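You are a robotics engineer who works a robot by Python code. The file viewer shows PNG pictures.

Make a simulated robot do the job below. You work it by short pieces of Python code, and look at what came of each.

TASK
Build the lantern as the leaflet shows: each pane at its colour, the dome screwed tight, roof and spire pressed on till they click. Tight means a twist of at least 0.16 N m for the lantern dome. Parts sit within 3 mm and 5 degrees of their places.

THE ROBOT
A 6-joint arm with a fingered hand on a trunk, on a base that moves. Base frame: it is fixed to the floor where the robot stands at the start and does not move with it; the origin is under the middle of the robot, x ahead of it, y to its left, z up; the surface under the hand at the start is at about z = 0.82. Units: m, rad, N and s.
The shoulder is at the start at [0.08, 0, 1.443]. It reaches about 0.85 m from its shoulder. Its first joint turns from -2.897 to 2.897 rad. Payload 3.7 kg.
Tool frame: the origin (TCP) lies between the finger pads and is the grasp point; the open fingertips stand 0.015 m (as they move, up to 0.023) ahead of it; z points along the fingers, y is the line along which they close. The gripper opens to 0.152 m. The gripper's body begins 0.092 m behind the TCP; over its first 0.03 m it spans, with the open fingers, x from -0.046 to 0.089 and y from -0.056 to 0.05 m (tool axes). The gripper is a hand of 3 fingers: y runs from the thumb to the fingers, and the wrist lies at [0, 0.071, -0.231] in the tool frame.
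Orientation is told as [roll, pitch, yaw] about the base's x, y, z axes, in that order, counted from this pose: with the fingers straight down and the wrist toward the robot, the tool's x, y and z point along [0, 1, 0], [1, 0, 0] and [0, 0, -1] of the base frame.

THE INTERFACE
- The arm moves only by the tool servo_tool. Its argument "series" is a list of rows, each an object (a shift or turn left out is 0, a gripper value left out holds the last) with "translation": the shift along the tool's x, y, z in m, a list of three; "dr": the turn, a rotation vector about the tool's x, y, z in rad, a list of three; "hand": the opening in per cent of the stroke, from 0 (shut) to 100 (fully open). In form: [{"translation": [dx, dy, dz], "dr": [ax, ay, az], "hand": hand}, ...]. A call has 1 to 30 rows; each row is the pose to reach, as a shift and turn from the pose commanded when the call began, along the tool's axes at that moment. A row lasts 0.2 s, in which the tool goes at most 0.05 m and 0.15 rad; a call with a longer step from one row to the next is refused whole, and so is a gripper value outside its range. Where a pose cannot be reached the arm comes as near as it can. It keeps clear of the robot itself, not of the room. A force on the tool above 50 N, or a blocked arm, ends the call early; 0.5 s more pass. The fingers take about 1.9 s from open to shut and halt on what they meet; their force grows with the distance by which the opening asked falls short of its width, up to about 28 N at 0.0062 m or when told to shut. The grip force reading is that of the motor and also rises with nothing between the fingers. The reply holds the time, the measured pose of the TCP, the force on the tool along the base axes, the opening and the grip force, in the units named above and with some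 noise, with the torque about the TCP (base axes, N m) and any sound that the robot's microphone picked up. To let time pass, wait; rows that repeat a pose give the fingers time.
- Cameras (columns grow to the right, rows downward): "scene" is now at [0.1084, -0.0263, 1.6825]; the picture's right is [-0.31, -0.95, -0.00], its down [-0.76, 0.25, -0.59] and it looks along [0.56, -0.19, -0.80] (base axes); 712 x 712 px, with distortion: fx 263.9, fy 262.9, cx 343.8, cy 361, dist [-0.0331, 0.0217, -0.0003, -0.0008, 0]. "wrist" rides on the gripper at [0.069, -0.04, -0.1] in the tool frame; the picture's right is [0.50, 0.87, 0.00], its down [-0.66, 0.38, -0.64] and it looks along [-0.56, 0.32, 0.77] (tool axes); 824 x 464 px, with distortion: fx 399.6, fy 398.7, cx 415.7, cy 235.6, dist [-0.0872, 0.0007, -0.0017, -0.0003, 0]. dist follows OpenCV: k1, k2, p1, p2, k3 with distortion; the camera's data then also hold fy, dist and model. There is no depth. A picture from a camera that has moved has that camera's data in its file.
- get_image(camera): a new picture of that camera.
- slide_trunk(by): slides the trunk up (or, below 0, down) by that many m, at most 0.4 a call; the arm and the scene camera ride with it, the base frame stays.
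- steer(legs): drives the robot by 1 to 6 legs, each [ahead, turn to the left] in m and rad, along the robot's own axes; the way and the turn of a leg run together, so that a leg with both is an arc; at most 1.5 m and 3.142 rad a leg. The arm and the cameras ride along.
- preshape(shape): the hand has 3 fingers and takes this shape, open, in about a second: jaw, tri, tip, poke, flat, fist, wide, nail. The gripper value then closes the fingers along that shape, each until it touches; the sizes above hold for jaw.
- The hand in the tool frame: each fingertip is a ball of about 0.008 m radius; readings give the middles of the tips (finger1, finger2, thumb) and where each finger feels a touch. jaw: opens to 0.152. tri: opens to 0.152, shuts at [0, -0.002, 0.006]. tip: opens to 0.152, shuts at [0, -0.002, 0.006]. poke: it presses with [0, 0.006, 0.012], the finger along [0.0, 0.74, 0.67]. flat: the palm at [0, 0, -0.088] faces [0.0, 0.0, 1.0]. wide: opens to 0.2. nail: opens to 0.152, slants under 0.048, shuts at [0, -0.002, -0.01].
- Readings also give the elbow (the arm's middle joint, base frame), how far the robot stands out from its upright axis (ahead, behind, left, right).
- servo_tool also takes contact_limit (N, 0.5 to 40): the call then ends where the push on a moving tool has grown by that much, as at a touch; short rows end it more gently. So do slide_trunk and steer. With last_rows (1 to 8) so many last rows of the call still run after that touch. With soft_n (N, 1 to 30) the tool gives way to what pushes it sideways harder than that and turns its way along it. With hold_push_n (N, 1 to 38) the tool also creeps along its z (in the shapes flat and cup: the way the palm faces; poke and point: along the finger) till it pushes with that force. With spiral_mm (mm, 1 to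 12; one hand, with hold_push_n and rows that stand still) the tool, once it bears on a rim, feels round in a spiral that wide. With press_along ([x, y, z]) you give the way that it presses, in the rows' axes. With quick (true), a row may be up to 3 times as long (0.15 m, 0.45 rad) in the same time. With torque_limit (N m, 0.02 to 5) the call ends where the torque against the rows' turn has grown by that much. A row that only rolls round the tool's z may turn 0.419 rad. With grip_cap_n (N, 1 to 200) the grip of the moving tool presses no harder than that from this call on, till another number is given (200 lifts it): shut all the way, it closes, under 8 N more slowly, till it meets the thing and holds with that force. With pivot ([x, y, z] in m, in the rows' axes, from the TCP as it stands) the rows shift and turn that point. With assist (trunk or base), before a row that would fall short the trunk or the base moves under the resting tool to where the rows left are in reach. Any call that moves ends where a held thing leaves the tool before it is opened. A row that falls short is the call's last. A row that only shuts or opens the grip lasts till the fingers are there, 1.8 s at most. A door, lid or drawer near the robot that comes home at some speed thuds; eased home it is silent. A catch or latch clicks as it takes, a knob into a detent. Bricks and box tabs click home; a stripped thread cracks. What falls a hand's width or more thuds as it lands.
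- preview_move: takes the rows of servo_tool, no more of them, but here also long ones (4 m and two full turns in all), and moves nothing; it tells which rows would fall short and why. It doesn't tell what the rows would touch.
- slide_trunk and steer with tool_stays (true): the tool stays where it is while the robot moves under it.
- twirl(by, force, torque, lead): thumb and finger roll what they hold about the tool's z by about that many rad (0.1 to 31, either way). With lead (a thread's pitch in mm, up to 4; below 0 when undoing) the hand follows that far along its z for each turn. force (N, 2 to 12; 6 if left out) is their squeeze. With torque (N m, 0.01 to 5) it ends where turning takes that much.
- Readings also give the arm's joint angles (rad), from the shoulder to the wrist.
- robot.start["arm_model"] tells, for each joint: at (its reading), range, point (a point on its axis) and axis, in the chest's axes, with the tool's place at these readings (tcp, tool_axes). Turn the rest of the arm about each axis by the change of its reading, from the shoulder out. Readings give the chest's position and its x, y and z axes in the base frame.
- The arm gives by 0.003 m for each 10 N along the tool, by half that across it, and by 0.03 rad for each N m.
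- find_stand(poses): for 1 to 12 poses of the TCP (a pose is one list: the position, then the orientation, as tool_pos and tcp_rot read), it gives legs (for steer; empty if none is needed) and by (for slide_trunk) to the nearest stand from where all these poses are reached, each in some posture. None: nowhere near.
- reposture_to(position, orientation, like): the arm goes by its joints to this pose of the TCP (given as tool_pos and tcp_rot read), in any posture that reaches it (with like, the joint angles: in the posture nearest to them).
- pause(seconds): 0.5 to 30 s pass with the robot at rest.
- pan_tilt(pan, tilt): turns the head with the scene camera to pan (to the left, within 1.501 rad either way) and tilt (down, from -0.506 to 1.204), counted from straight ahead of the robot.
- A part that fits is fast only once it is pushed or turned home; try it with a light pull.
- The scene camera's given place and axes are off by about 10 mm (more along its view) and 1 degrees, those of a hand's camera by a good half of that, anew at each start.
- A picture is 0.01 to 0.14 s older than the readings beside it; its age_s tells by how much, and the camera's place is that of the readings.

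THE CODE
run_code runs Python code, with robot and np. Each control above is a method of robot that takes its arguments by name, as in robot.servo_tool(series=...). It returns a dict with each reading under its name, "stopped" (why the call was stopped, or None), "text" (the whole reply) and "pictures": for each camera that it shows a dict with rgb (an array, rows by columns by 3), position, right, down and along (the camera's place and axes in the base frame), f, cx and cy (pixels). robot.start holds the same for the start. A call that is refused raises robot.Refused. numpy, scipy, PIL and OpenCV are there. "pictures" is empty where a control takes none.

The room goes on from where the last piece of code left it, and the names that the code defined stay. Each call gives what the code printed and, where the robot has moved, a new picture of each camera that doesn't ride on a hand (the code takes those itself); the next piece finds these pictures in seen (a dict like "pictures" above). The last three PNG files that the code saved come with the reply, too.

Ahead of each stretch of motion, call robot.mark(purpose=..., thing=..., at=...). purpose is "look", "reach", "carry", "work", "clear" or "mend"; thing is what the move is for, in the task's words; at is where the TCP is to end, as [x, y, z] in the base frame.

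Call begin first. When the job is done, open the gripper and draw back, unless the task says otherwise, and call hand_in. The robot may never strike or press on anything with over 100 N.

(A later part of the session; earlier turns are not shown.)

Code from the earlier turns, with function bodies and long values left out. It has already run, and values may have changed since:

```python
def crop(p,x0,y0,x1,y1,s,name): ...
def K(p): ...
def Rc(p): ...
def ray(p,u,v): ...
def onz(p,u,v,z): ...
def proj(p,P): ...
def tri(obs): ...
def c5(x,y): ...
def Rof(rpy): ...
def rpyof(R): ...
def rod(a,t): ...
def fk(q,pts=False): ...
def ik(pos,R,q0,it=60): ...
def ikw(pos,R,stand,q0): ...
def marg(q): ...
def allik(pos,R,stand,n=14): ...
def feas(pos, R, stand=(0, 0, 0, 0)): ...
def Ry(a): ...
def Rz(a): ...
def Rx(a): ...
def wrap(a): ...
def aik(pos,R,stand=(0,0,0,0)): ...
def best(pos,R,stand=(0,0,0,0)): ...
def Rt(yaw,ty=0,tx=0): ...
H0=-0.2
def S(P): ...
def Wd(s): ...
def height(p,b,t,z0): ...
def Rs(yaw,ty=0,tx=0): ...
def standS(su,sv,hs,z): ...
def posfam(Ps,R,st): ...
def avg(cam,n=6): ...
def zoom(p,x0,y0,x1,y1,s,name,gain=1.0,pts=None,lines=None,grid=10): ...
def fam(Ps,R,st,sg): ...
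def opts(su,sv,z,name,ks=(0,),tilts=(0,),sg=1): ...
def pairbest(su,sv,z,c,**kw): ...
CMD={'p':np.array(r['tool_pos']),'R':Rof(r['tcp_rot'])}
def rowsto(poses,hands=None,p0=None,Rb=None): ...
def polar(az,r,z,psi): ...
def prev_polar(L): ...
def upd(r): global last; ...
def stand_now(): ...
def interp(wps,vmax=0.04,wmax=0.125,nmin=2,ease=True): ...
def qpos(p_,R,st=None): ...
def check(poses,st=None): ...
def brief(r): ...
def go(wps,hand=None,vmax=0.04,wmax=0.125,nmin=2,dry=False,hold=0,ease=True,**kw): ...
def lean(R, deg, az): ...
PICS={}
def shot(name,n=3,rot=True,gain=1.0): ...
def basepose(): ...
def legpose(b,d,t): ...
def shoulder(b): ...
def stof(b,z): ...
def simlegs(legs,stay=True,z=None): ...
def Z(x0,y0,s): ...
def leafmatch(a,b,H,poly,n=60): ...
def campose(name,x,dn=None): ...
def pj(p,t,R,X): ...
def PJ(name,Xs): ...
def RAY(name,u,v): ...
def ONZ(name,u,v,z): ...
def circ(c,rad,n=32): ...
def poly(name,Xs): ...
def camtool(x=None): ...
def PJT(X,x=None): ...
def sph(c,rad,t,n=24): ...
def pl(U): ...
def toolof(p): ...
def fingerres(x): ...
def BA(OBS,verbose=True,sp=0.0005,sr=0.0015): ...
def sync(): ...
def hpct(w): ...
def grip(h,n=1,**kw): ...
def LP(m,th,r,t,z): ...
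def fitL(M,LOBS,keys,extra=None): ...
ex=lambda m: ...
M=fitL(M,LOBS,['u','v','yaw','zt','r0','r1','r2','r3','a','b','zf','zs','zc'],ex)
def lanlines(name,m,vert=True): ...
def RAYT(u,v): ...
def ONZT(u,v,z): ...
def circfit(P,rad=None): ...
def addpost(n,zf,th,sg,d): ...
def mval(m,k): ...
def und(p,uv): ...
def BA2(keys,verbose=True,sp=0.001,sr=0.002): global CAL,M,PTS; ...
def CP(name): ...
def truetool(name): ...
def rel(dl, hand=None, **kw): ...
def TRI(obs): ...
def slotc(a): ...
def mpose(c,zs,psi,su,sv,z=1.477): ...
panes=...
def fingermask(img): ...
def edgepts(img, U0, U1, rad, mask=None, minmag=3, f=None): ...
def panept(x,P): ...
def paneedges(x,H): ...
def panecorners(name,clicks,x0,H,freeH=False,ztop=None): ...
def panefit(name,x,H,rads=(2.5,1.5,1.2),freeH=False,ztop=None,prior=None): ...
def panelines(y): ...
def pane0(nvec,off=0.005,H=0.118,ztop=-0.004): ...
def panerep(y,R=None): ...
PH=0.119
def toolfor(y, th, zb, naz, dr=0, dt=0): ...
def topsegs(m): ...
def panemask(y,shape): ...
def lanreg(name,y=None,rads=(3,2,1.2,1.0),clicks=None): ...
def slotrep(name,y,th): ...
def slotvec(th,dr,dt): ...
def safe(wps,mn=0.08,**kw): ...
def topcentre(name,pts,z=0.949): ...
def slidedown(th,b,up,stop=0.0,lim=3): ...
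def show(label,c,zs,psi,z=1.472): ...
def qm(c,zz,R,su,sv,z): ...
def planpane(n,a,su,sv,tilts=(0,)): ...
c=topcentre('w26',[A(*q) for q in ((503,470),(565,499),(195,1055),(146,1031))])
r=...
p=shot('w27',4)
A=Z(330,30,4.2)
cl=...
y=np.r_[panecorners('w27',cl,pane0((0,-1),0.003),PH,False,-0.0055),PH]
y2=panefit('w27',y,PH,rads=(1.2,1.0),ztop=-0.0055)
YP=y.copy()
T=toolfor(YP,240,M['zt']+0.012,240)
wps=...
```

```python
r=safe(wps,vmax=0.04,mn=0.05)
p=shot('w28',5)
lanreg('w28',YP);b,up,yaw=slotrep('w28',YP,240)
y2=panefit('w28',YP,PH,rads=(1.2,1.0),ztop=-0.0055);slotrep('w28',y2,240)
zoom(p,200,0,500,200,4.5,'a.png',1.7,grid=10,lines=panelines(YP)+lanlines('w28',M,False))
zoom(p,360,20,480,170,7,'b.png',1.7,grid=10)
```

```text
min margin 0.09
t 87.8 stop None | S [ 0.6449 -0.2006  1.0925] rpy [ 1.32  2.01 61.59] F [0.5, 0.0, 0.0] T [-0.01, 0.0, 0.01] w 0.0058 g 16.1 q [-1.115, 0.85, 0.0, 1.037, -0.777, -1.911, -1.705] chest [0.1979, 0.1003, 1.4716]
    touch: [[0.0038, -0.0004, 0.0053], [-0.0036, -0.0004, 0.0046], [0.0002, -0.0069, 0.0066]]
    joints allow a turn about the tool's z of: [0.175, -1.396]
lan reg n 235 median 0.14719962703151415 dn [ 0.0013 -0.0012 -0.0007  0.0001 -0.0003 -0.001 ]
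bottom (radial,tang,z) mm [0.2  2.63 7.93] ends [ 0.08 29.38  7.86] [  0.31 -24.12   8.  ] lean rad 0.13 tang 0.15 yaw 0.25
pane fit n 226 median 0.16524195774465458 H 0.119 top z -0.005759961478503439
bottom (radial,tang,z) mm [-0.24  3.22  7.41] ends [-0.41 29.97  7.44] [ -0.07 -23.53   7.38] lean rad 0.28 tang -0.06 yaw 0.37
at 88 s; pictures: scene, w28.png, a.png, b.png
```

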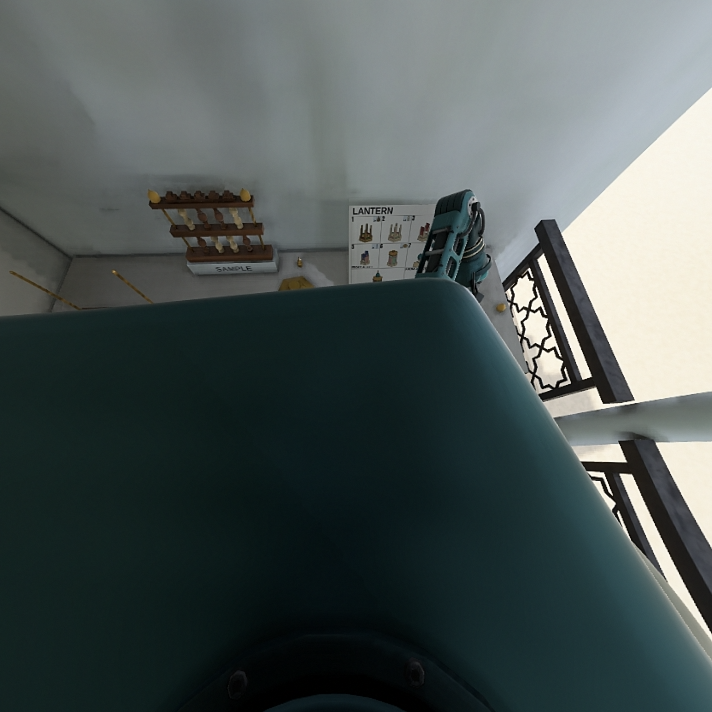

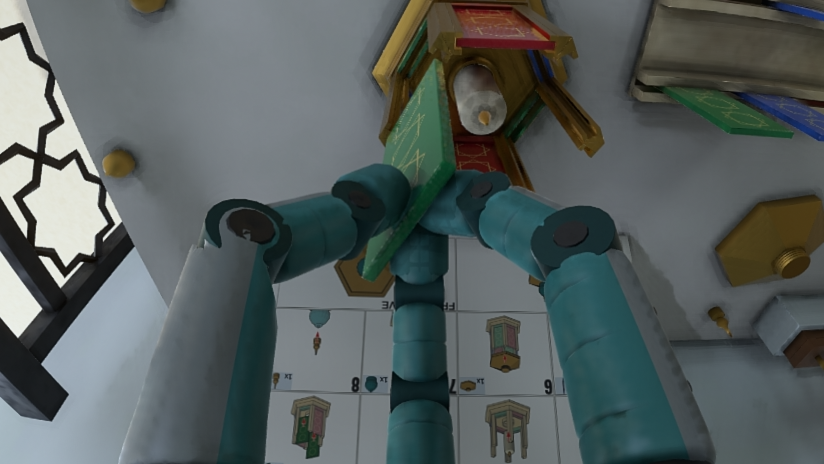

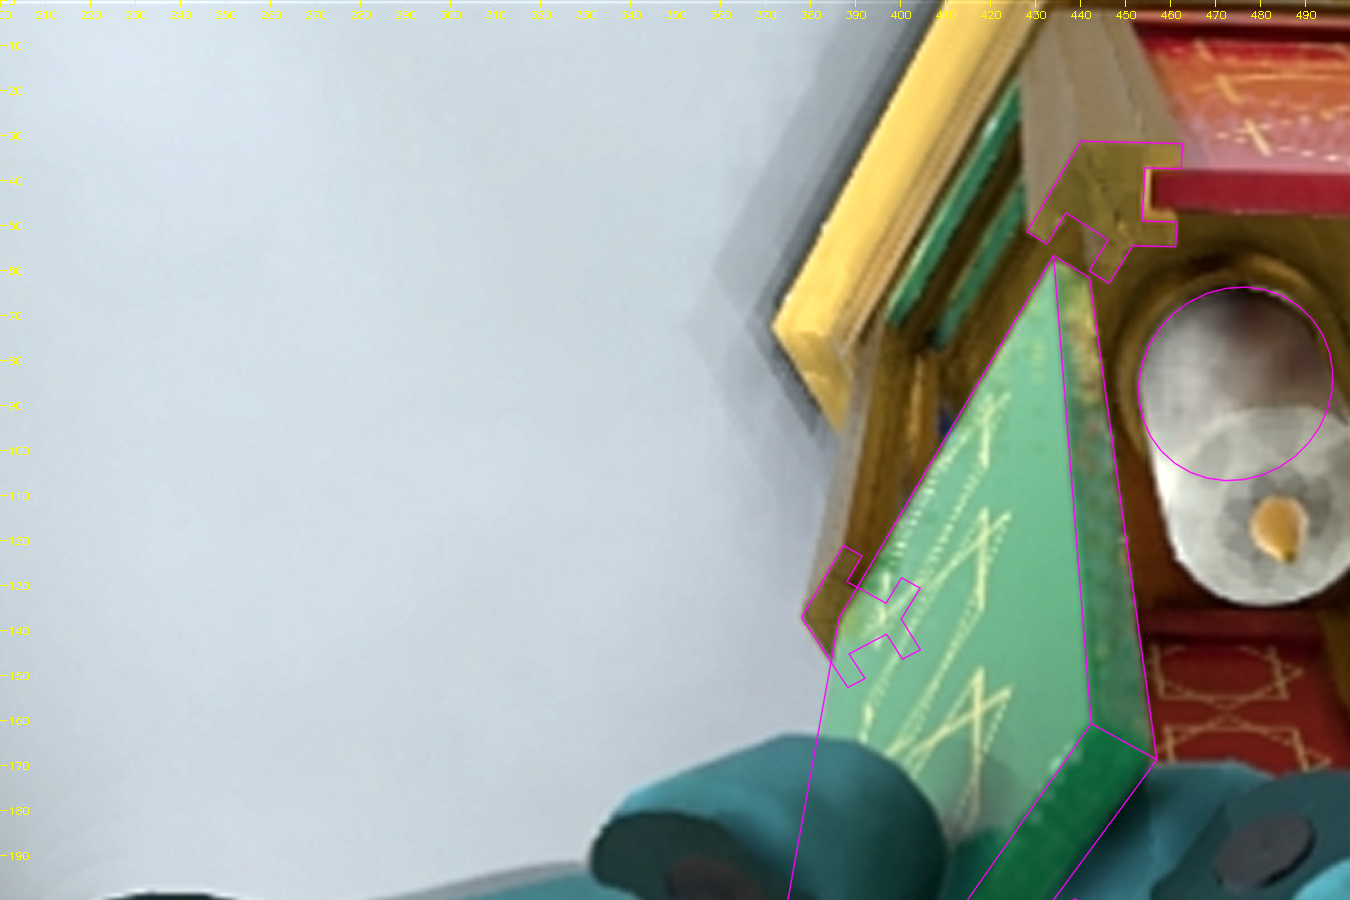

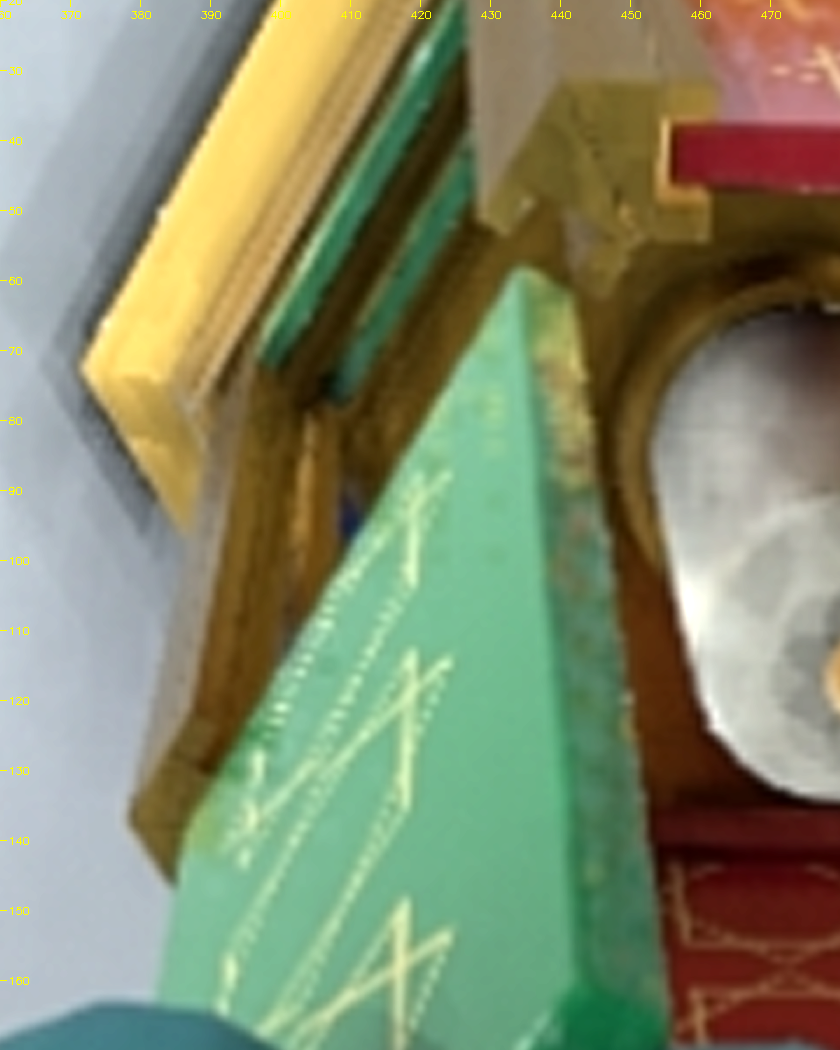

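```python
def avgpane(a,b): return (a+b)/2
YP=avgpane(YP,y2)
def approach(name,th,b,yaw=0,zt=0.0035):
    d=slotvec(th,-b[0],-b[1]);dz=min(0,zt-b[2])
    rel([(d[0]*0.7,d[1]*0.7,dz*0.5,-yaw*0.7),(d[0],d[1],dz,-yaw)],hand=0)
    shot(name,4);lanreg(name,YP);return slotrep(name,YP,th)
def enter(name,th,b):
    d=slotvec(th,-b[0],-b[1])
    r=rel([(d[0],d[1],-b[2]*0.4)]+[(d[0],d[1],-b[2]-z) for z in (0.0,0.003,0.006,0.01)],hand=0,contact_limit=2.5)
    p=shot(name,4);lanreg(name,YP);o=slotrep(name,YP,th);zoom(p,350,20,490,290,4.2,'a.png',1.7,grid=10,lines=panelines(YP));return o
b,up,yaw=slotrep('w28',YP,240)
b,up,yaw=approach('w29',240,b,yaw)
if abs(b[0])<0.001 and abs(b[1])<0.0012:
    b,up,yaw=enter('w30',240,b)
```

```text
bottom (radial,tang,z) mm [-0.02  2.92  7.67] ends [-0.17 29.67  7.65] [  0.12 -23.82   7.69] lean rad 0.21 tang 0.05 yaw 0.31
t 88.7 stop None | S [ 0.6403 -0.199   1.0905] rpy [ 1.26  2.12 61.13] F [0.4, 0.7, -0.4] T [0.02, 0.0, -0.02] w 0.0068 g 15.5 q [-1.117, 0.838, 0.0, 1.049, -0.778, -1.916, -1.7] chest [0.198, 0.1006, 1.4716]
    touch: [[0.004, -0.0005, 0.0058], [-0.0042, -0.0004, 0.0046], [0.0002, -0.0067, 0.0059]]
    joints allow a turn about the tool's z of: [0.175, -1.396]
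lan reg n 221 median 0.17228538793815001 dn [ 0.0003 -0.0002 -0.0023  0.0001  0.0001 -0.002 ]
bottom (radial,tang,z) mm [-0.03 -0.24  4.51] ends [ 0.01 26.51  4.5 ] [ -0.07 -26.99   4.52] lean rad 0.14 tang 0.01 yaw -0.08
t 90.2 stop None | S [ 0.6427 -0.1984  1.0757] rpy [ 1.26  2.12 61.13] F [-0.2, -0.1, -0.1] T [0.01, 0.0, -0.01] w 0.0066 g 16.3 q [-1.117, 0.833, 0.0, 1.002, -0.766, -1.88, -1.66] chest [0.198, 0.1004, 1.4716]
    touch: [[0.0042, -0.0002, 0.0047], [-0.0041, -0.0003, 0.0047], [0.0004, -0.0068, 0.0062]]
    joints allow a turn about the tool's z of: [0.349, -1.396]
lan reg n 223 median 0.1902162677566697 dn [ 0.0009  0.0007 -0.002   0.0002 -0.0004 -0.0009]
bottom (radial,tang,z) mm [ -0.54   0.99 -10.5 ] ends [ -0.47  27.74 -10.49] [ -0.61 -25.76 -10.51] lean rad 0.12 tang -0.02 yaw -0.15
at 90 s; pictures: scene, w29.png, w30.png, a.png
```

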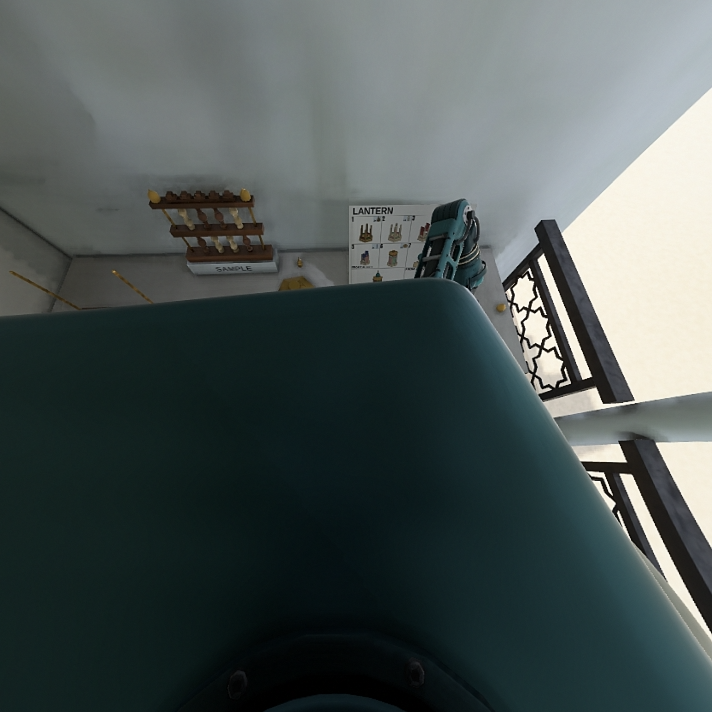

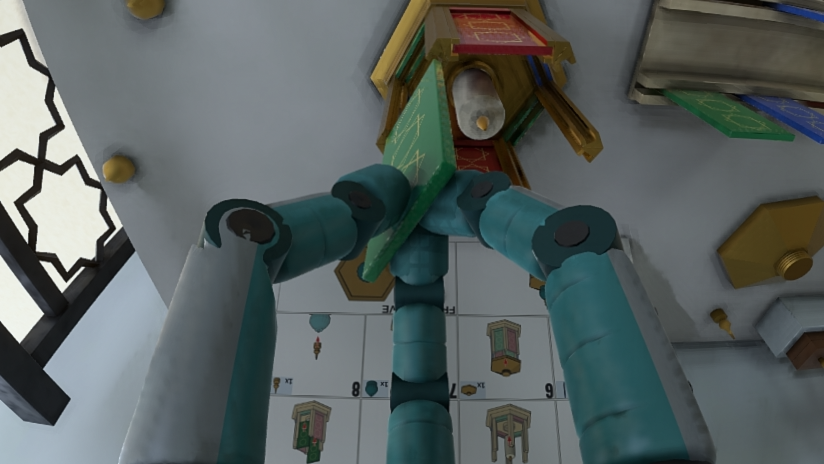

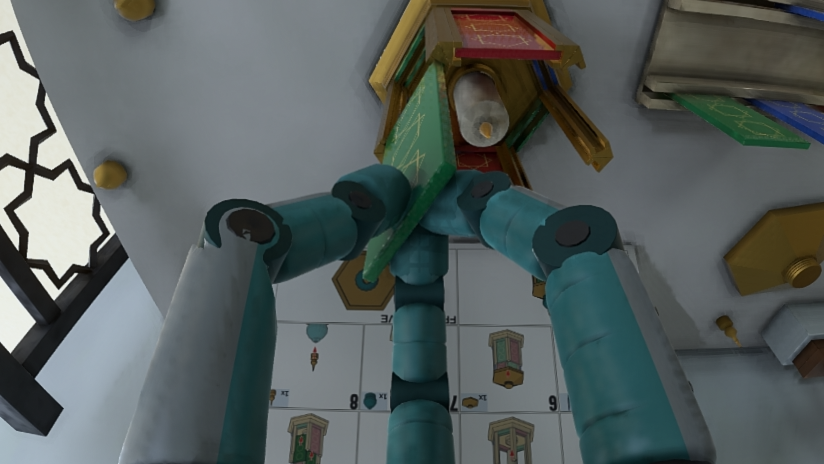

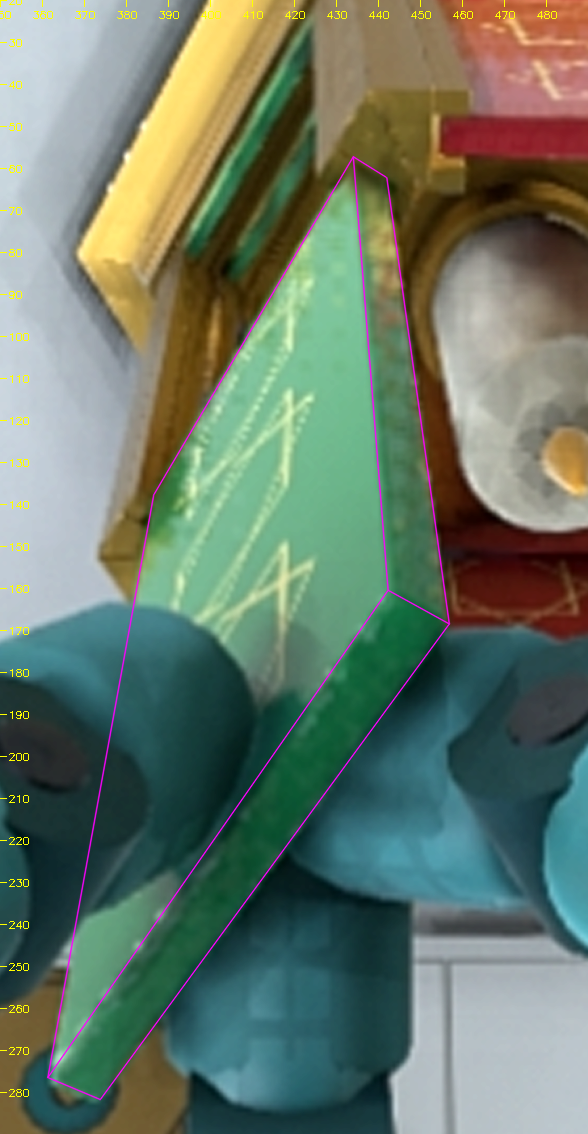

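```python
def slidedown(th,b,up,stop=0.0,lim=3):
    top=b+up*PH; d=slotvec(th,-top[0],-top[1]); depth=0.1204+b[2]-stop
    sync(); q=qpos(CMD['p']-[0,0,depth+0.001],CMD['R']); print('corr',d,'depth',depth,q); assert q is not None and marg(q)>0.05 and q[3]>0.24
    zs=list(np.linspace(0,depth-0.008,6)[1:])+[depth-0.004,depth-0.002,depth]+([depth+0.002,depth+0.0035] if stop==0 else [])
    return rel([(d[0]*min(1,z/0.04),d[1]*min(1,z/0.04),-z) for z in zs],hand=0,contact_limit=lim)
r=slidedown(240,b,up)
p=shot('w31',4); lanreg('w31',YP); slotrep('w31',YP,240)
zoom(p,310,90,540,320,4,'a.png',1.7,grid=10)
```

```text
corr [-0.001   0.0002] depth 0.10990306146282584 None
Traceback (most recent call last):
  File "code67", line 7, in <module>
    r=slidedown(240,b,up)
  File "code67", line 4, in slidedown
    sync(); q=qpos(CMD['p']-[0,0,depth+0.001],CMD['R']); print('corr',d,'depth',depth,q); assert q is not None and marg(q)>0.05 and q[3]>0.24
                                                                                                 ^^^^^^^^^^^^^^^^^^^^^^^^^^^^^^^^^^^^^^^^^^^^
AssertionError
at 90 s; pictures: none, as the robot has not moved
```

```python
top=b+up*PH; d=slotvec(240,-top[0],-top[1]); depth=0.1204+b[2]
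r=rel([(d[0]*min(1,z/0.04),d[1]*min(1,z/0.04),-z) for z in (0.015,0.033,0.05,0.065)],hand=0,contact_limit=3)
if not r['stopped']:
    r=robot.slide_trunk(by=-(depth-0.065+0.003),contact_limit=3); upd(r); brief(r)
p=shot('w31',4); lanreg('w31',YP); slotrep('w31',YP,240)
zoom(p,310,90,540,320,4,'a.png',1.7,grid=10)
```

```text
t 93.3 stop None | S [ 0.6413 -0.1972  1.0104] rpy [ 0.92  1.83 61.08] F [0.2, 0.5, 0.0] T [-0.01, 0.0, -0.02] w 0.0073 g 16.0 q [-1.117, 0.817, 0.0, 0.792, -0.726, -1.709, -1.499] chest [0.1979, 0.1005, 1.4716]
    touch: [[0.0039, 0.0001, 0.0043], [-0.004, 0.0003, 0.0052], [-0.0006, -0.0068, 0.0056]]
    joints allow a turn about the tool's z of: [0.349, -1.396]
t 97.0 stop None | S [ 0.641  -0.1971  0.9633] rpy [ 0.8   1.95 61.08] F [-0.8, 0.1, 1.3] T [-0.03, 0.03, -0.02] w 0.0073 g 15.5 q [-1.117, 0.817, 0.0, 0.784, -0.726, -1.702, -1.492] chest [0.1968, 0.0995, 1.4274]
    touch: [[0.0041, -0.0005, 0.0049], [-0.0038, -0.0006, 0.0055], [-0.0009, -0.0067, 0.0061]]
lan reg n 217 median 0.31356361231347973 dn [ 0.0001 -0.0008  0.0009 -0.0038  0.0091 -0.0024]
bottom (radial,tang,z) mm [   0.11   -0.83 -120.14] ends [   0.22   25.92 -120.08] [  -0.    -27.58 -120.2 ] lean rad -0.17 tang -0.12 yaw -0.23
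at 97 s; pictures: scene, w31.png, a.png
```

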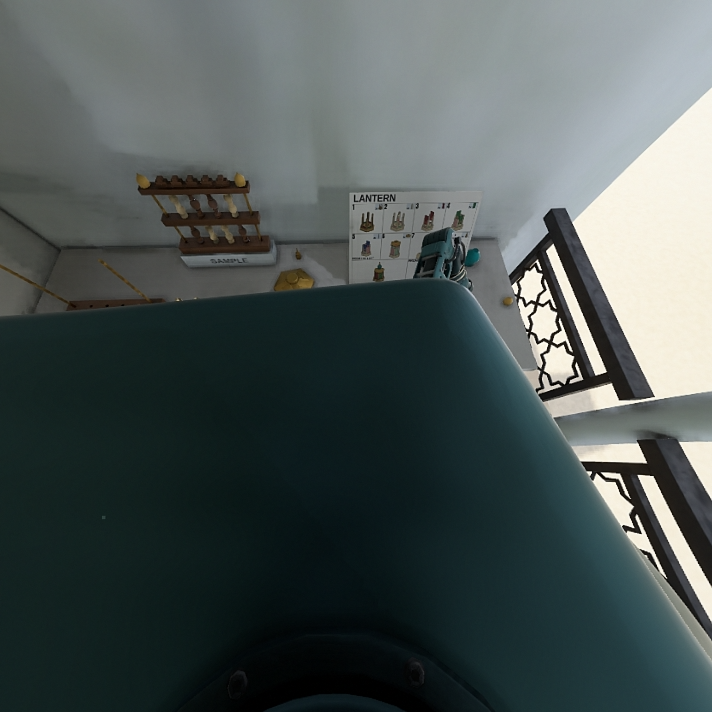

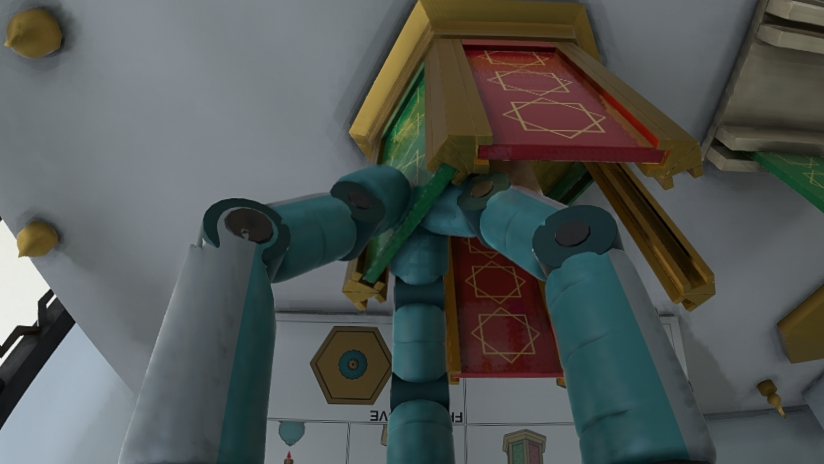

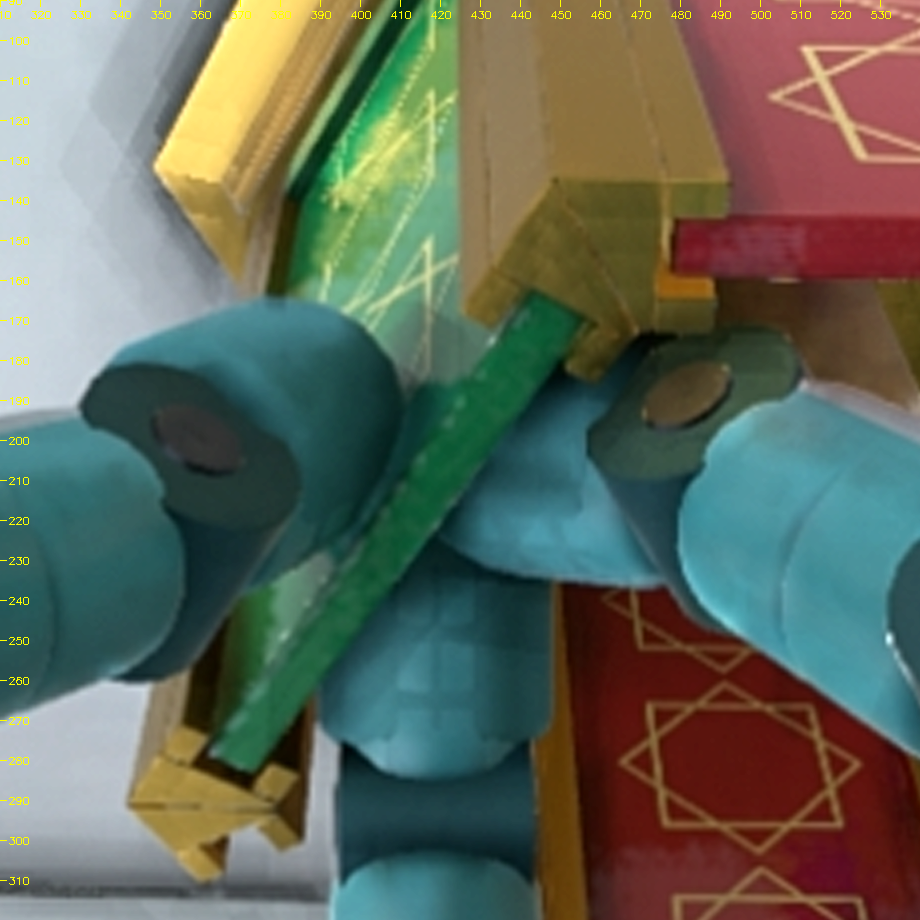

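```python
robot.mark(purpose='clear',thing='green pane',at=Wd([0.641,-0.197,1.013]).tolist())
r=grip(hpct(0.0135))
r=robot.slide_trunk(by=0.05); upd(r); brief(r)
p=shot('w32',4); lanreg('w32')
zoom(p,340,0,720,260,3.5,'a.png',1.7,grid=20,lines=lanlines('w32',M,False))
print(basepose(),shoulder(basepose()))
```

```text
t 98.0 stop None | S [ 0.6419 -0.1977  0.9628] rpy [ 0.92  1.83 61.08] F [0.0, 0.1, -0.4] T [-0.01, 0.04, 0.01] w 0.0142 g 0.2 q [-1.117, 0.817, 0.0, 0.782, -0.726, -1.7, -1.492] chest [0.1969, 0.0994, 1.4274]
    mean force: [0.08, -0.06, 0.89]
    touch: [-, [-0.0074, -0.0029, 0.0055], [-0.0004, -0.008, 0.0047]]
    joints allow a turn about the tool's z of: [0.349, -1.396]
[[0.0089, 0.0053, 0.0043], [-0.0089, 0.0054, 0.0054], [-0.0008, -0.0147, 0.0053]]
t 99.2 stop None | S [ 0.641  -0.1987  1.0122] rpy [ 0.92  1.83 61.08] F [-0.2, 0.7, 0.2] T [0.0, -0.02, 0.03] w 0.0136 g 0.0 q [-1.117, 0.813, 0.0, 0.796, -0.726, -1.709, -1.499] chest [0.1972, 0.0995, 1.4752]
    touch: [-, -, [0.0004, -0.0076, 0.005]]
lan reg n 295 median 0.1997995434659944 dn [ 0.0012  0.0001 -0.0014  0.0026  0.0019  0.0007]
[ 0.1735  0.1367 -1.4756] [0.1811 0.0571]
at 99 s; pictures: scene, w32.png, a.png
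```

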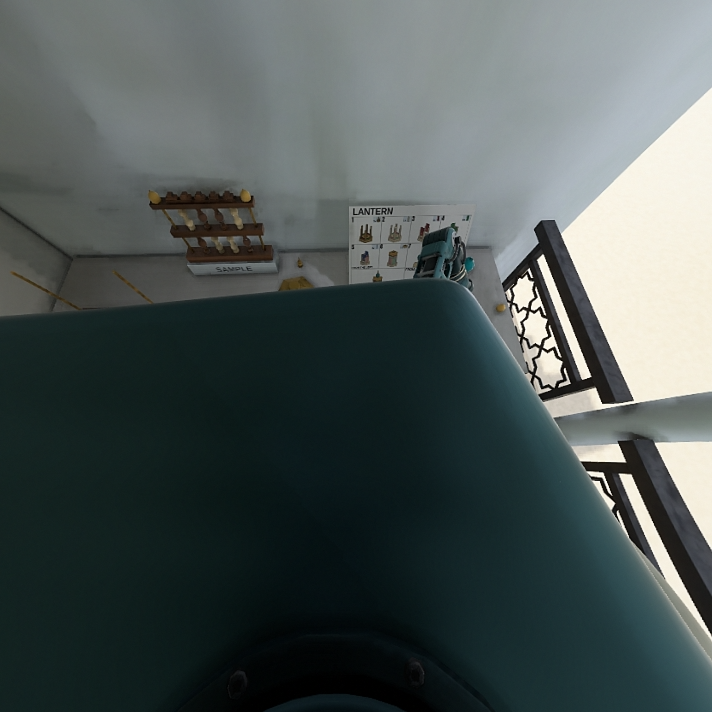

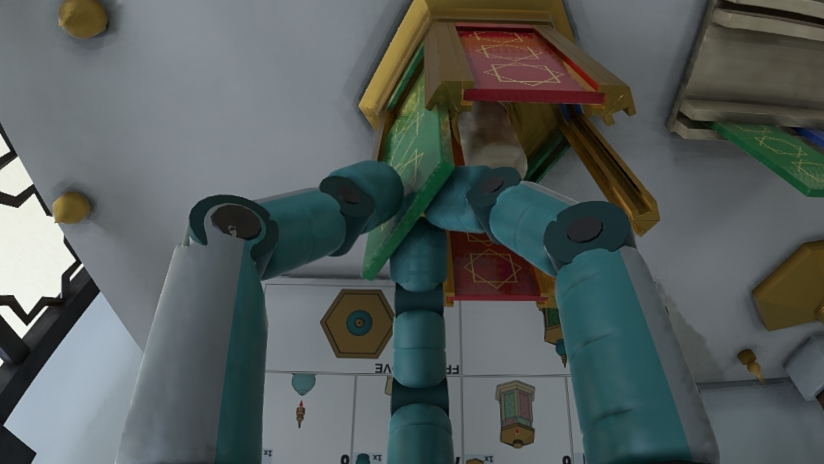

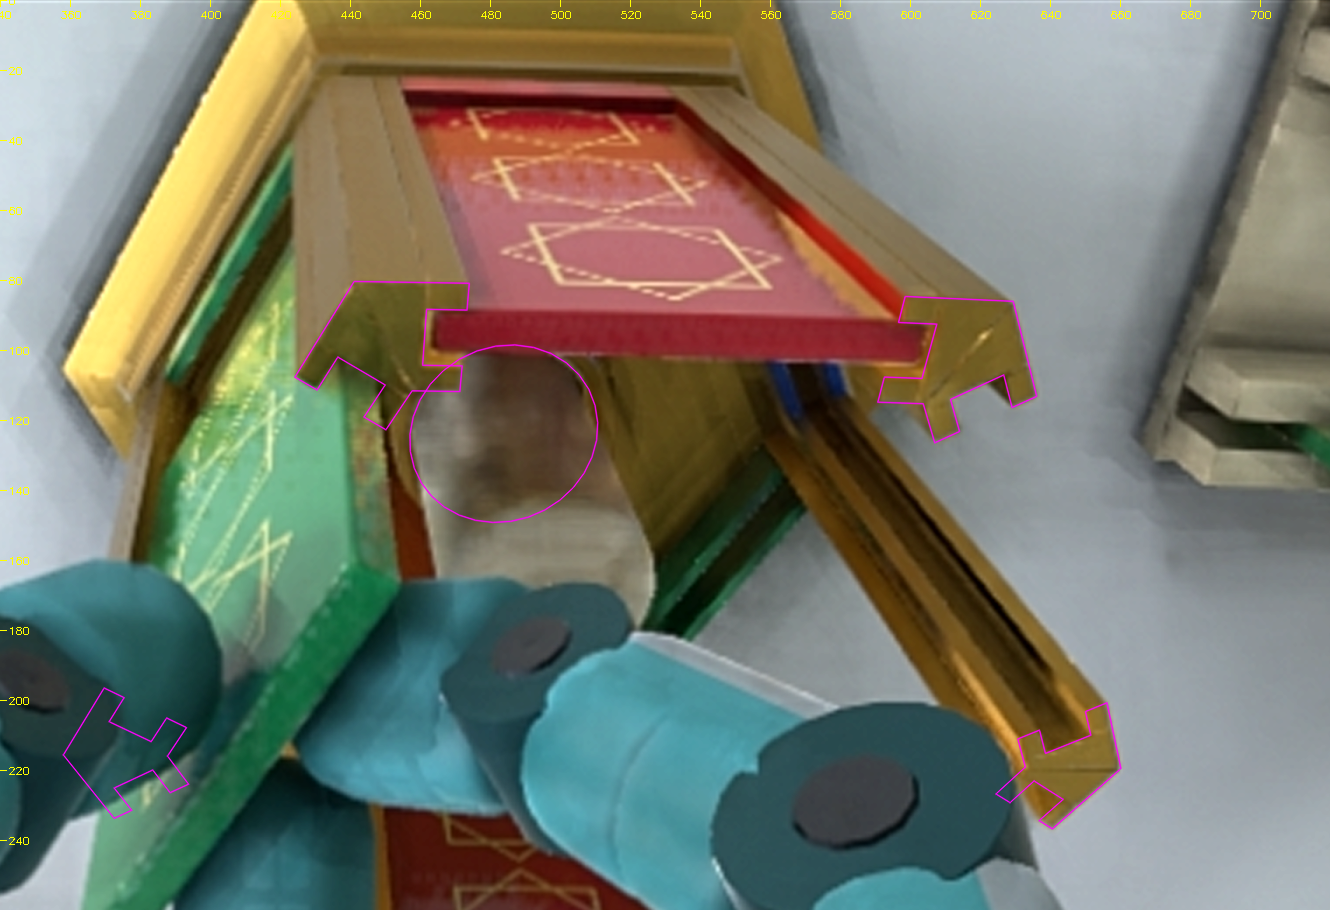

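```python
robot.mark(purpose='mend',thing='green pane',at=Wd([0.641,-0.197,0.966]).tolist())
r=robot.slide_trunk(by=-0.046,contact_limit=3); upd(r); brief(r)
r=grip(hpct(0.021))
p=shot('w33',3)
zoom(p,310,90,540,320,4,'a.png',1.7,grid=10)
```

```text
t 102.6 stop None | S [ 0.6408 -0.1988  0.966 ] rpy [ 0.92  1.83 61.08] F [0.7, 0.5, -0.2] T [-0.01, -0.02, 0.0] w 0.0135 g 0.2 q [-1.117, 0.817, 0.0, 0.784, -0.726, -1.702, -1.492] chest [0.198, 0.0996, 1.4307]
    touch: [[0.0098, -0.0017, 0.0044], [-0.0078, -0.0036, 0.0049], [0.0, -0.0074, 0.0052]]
t 103.5 stop None | S [ 0.6405 -0.1986  0.9662] rpy [ 0.92  1.83 61.08] F [0.8, 0.2, -0.5] T [-0.04, 0.02, -0.03] w 0.0223 g 0.0 q [-1.117, 0.817, 0.0, 0.784, -0.726, -1.702, -1.492] chest [0.1979, 0.0997, 1.4307]
    mean force: [0.23, 0.17, -0.5]
    joints allow a turn about the tool's z of: [0.349, -1.396]
[[0.0176, 0.0107, 0.0063], [-0.0169, 0.0103, 0.0056], [-0.0003, -0.0187, 0.0063]]
at 103 s; pictures: scene, w33.png, a.png
```

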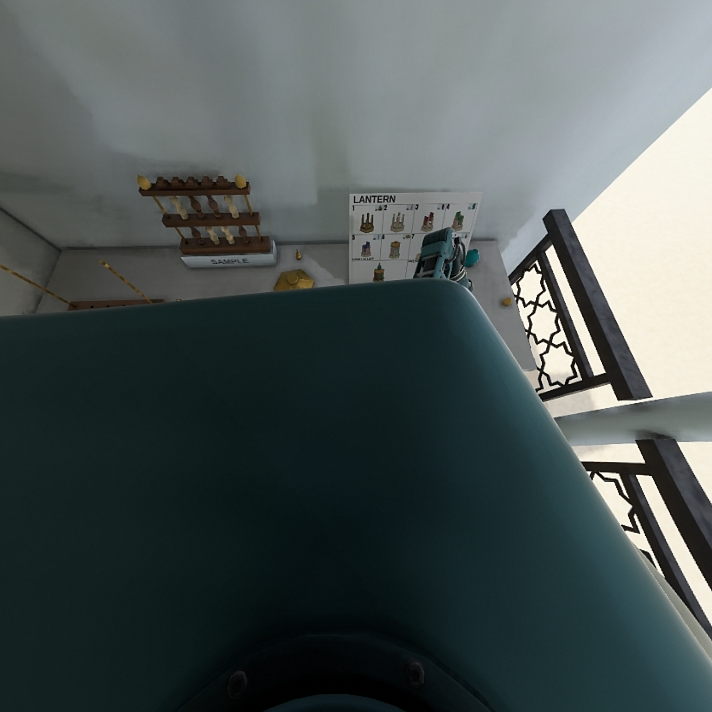

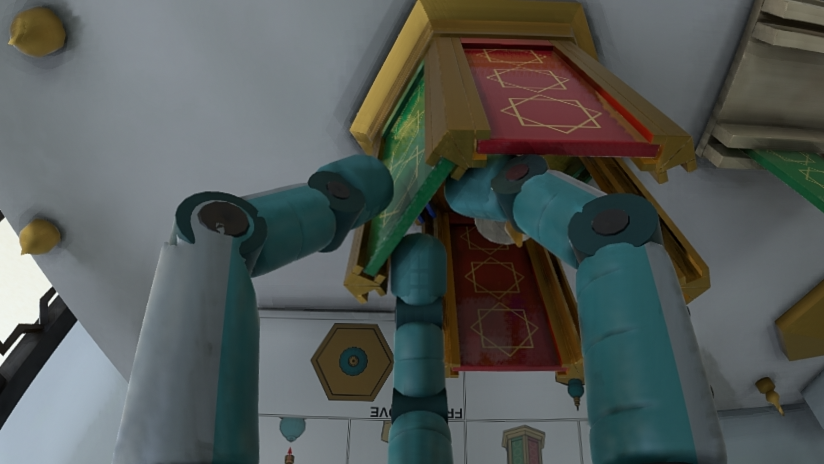

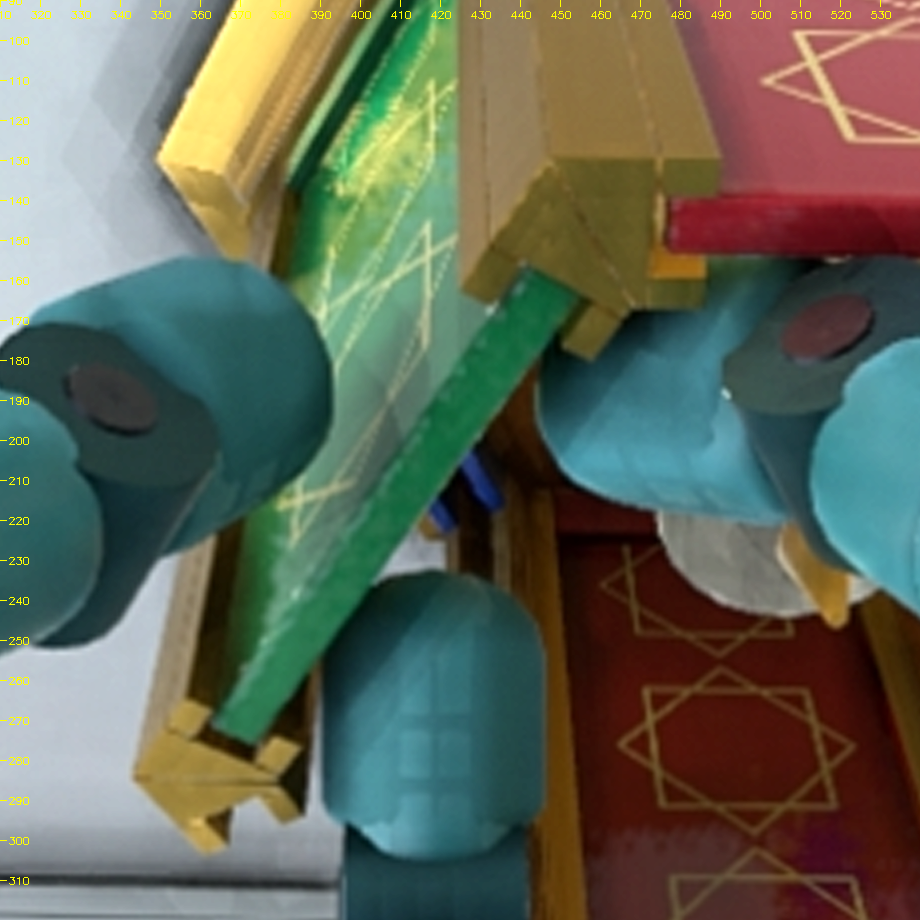

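```python
robot.mark(purpose='clear',thing='green pane',at=Wd([0.641,-0.198,1.013]).tolist())
r=robot.slide_trunk(by=0.047); upd(r); brief(r)
p=shot('w34',3)
b0=basepose()
for L,t in ((-0.12,0),(-0.15,0),(-0.18,0),(-0.21,0),(-0.16,-0.2),(-0.19,-0.2),(-0.19,-0.35)):
    bb=legpose(b0,L,t);s_=shoulder(bb);out=[]
    for c,zz,psi,z in ((panes['gB'],0.985,60.8,1.476),(panes['gB'],0.945,60.8,1.476),(panes['gB'],1.0,60.8,1.476),(slotc(60),1.098,120.8,1.476),(slotc(60),0.965,120.8,1.476)):
        q=qpos(Wd([c[0],c[1],zz]),Rs(psi),stof(bb,z));out.append('X' if q is None else '%.2f/%.2f/%.0f'%(marg(q),q[3],-np.degrees(q[0])))
    print(L,t,s_,out)
```

```text
t 104.6 stop None | S [ 0.6415 -0.1979  1.013 ] rpy [ 0.92  1.83 61.08] F [0.3, 0.0, -0.7] T [-0.01, 0.02, -0.01] w 0.0224 g 0.0 q [-1.117, 0.813, 0.0, 0.792, -0.726, -1.705, -1.497] chest [0.1973, 0.0983, 1.476]
-0.12 0 [0.17   0.1754] ['0.24/0.71/77', 'X', '0.18/0.80/77', '0.45/1.08/60', '0.40/0.43/60']
-0.15 0 [0.1672 0.2052] ['0.32/0.60/74', 'X', '0.25/0.71/74', '0.43/0.94/57', 'X']
-0.18 0 [0.1643 0.2351] ['0.36/0.39/71', 'X', '0.34/0.57/71', '0.42/0.76/55', 'X']
-0.21 0 [0.1615 0.2649] ['X', 'X', 'X', '0.42/0.45/52', 'X']
-0.16 -0.2 [0.1662 0.2157] ['0.35/0.55/84', 'X', '0.28/0.67/84', '0.43/0.89/68', 'X']
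-0.19 -0.2 [0.1664 0.2457] ['0.33/0.37/81', 'X', '0.36/0.55/81', '0.41/0.72/65', 'X']
-0.19 -0.35 [0.1687 0.2466] ['0.41/0.44/90', 'X', '0.35/0.59/90', '0.41/0.74/74', 'X']
at 105 s; pictures: scene, w34.png
```

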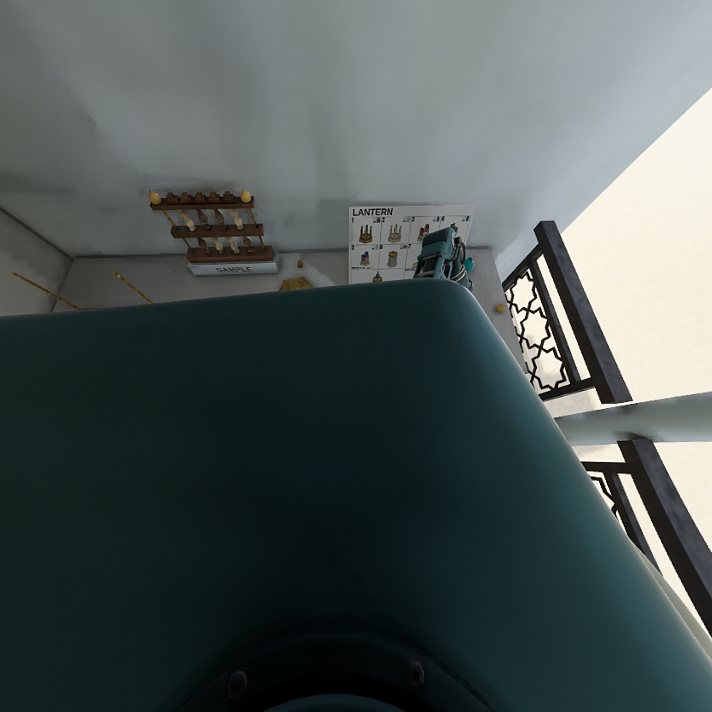

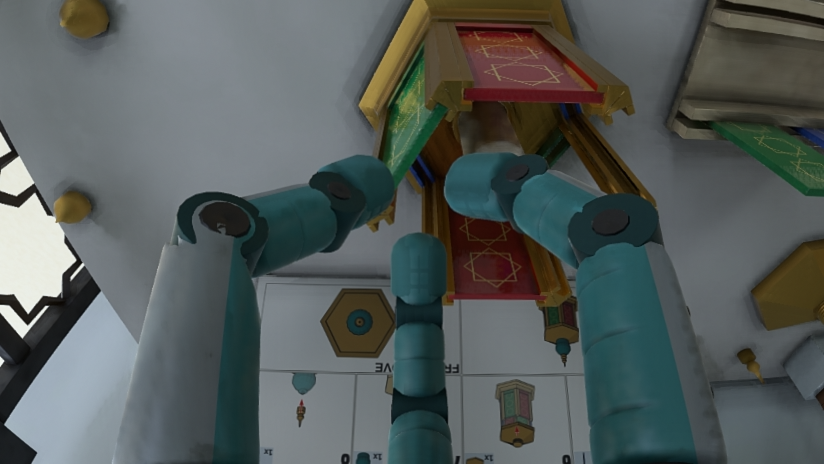

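```python
robot.mark(purpose='reach',thing='green pane',at=Wd([0.655,0.045,0.9455]).tolist())
r=robot.steer(legs=[[-0.115,0.0]]); upd(r); brief(r); print(shoulder(basepose()))
sync()
r=safe([(Wd([0.65,0.02,1.003]),Rs(61)),(Wd([0.655,0.045,0.985]),Rs(60.8))],hand=hpct(0.032),vmax=0.03)
p=shot('w35',4); print(S(toolof(p)[0]))
zoom(p,320,50,520,200,5.5,'a.png',1.6,grid=10)
```

```text
t 106.5 stop None | S [ 0.6294 -0.0841  1.0125] rpy [ 0.92  1.72 61.13] F [1.0, 0.5, 0.2] T [-0.03, -0.03, 0.04] w 0.0224 g 0.1 q [-1.117, 0.813, 0.0, 0.792, -0.728, -1.707, -1.497] chest [0.209, 0.2104, 1.4769]
[0.1705 0.1681]
min margin 0.17
t 108.1 stop None | S [0.6535 0.0476 0.9853] rpy [-0.    0.11 61.08] F [0.0, 0.8, 0.1] T [-0.01, -0.02, -0.03] w 0.033 g 0.2 q [-1.358, 0.757, 0.0, 0.806, -0.661, -1.81, -1.264] chest [0.2096, 0.2134, 1.477]
    joints allow a turn about the tool's z of: [0.349, -1.571]
[0.6543 0.0466 0.9855]
at 108 s; pictures: scene, w35.png, a.png
```

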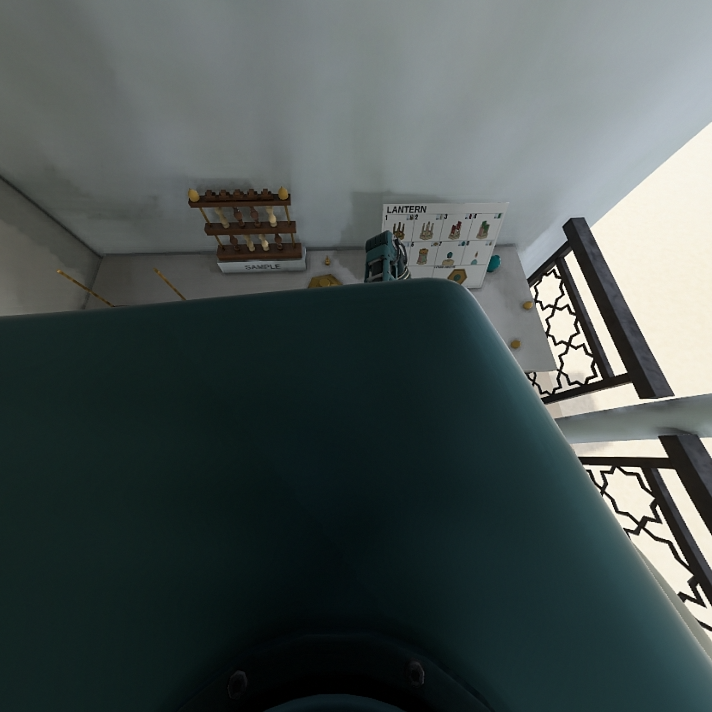

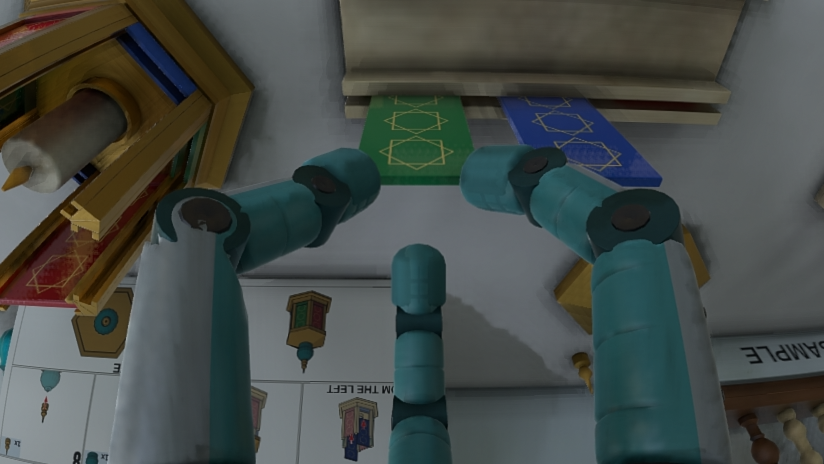

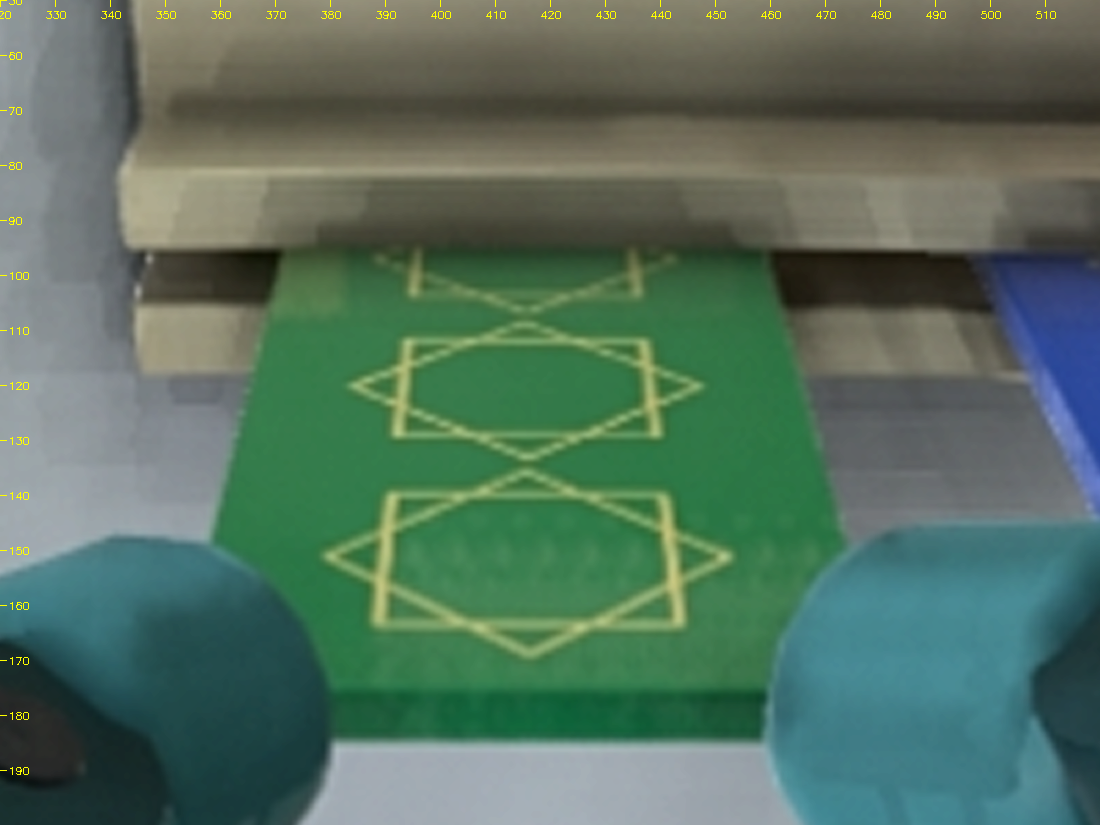

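```python
A=Z(320,50,5.5)
c=topcentre('w35',[A(*q) for q in ((530,690),(530,741))])
sync()
tgt=Wd([c[0]-0.0055,c[1],0.970]); print(qpos(tgt,Rs(60.8)))
r=safe([(tgt,Rs(60.8))],hand=hpct(0.03),vmax=0.012)
r=robot.slide_trunk(by=-0.0245); upd(r); brief(r)
p=shot('w36',3); print(S(toolof(p)[0]))
r=grip(0,2,grip_cap_n=16)
robot.mark(purpose='carry',thing='green pane',at=Wd([0.69,-0.11,0.966]).tolist())
if r['grip_force']>5:
    r=robot.slide_trunk(by=0.0245); upd(r); brief(r)
    r=rel([(0,0,0.015),(0,0,0.028)],hand=0)
p=shot('w37',4)
zoom(p,320,60,520,260,5.5,'a.png',1.6,grid=10)
```

```text
[[0.6574 0.046  0.949 ]
 [0.6619 0.046  0.949 ]] [0.6597 0.046  0.949 ]
[-1.3554  0.7785  0.      0.7038 -0.649  -1.7464 -1.2123]
min margin 0.23
t 109.0 stop None | S [0.6531 0.0447 0.9708] rpy [-0.    0.06 60.62] F [0.2, -0.6, -0.4] T [0.03, -0.02, 0.01] w 0.0282 g 0.1 q [-1.353, 0.777, 0.0, 0.707, -0.648, -1.749, -1.211] chest [0.2093, 0.2132, 1.477]
    joints allow a turn about the tool's z of: [0.175, -1.571]
t 110.0 stop None | S [0.6539 0.0452 0.9463] rpy [-0.    0.06 60.62] F [0.0, -0.2, 1.0] T [-0.05, -0.01, 0.0] w 0.0283 g 0.2 q [-1.354, 0.778, 0.0, 0.705, -0.649, -1.749, -1.21] chest [0.2093, 0.213, 1.4535]
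[0.6538 0.0447 0.9462]
t 111.7 stop None | S [0.6536 0.0444 0.9456] rpy [-0.    0.06 60.62] F [-0.1, 0.1, 0.0] T [0.0, 0.0, 0.0] w 0.0015 g 16.0 q [-1.354, 0.778, 0.0, 0.702, -0.648, -1.745, -1.208] chest [0.2097, 0.2126, 1.4535]
    mean force: [0.0, -0.22, 0.22]
    touch: [-, [-0.0074, 0.0044, 0.0062], -]
    joints allow a turn about the tool's z of: [0.175, -1.571]
[[0.0055, 0.0029, 0.0057], [-0.0108, 0.0058, 0.0057], [-0.0004, -0.0069, 0.0063]]
t 112.7 stop None | S [0.6536 0.0441 0.9699] rpy [-0.    0.06 60.62] F [0.3, 0.5, -0.9] T [-0.02, 0.03, 0.01] w 0.0018 g 16.1 q [-1.354, 0.777, 0.0, 0.707, -0.649, -1.749, -1.211] chest [0.2091, 0.2126, 1.4776]
    touch: [-, [-0.0066, 0.0042, 0.006], -]
t 113.4 stop None | S [0.6535 0.0456 0.9982] rpy [-0.    0.06 60.62] F [0.2, -0.2, -0.7] T [-0.03, -0.02, 0.0] w 0.0018 g 15.5 q [-1.354, 0.75, 0.0, 0.871, -0.668, -1.857, -1.297] chest [0.2088, 0.2128, 1.4776]
    touch: [-, [-0.007, 0.0044, 0.0058], -]
    joints allow a turn about the tool's z of: [0.524, -1.571]
at 113 s; pictures: scene, w36.png, w37.png, a.png
```

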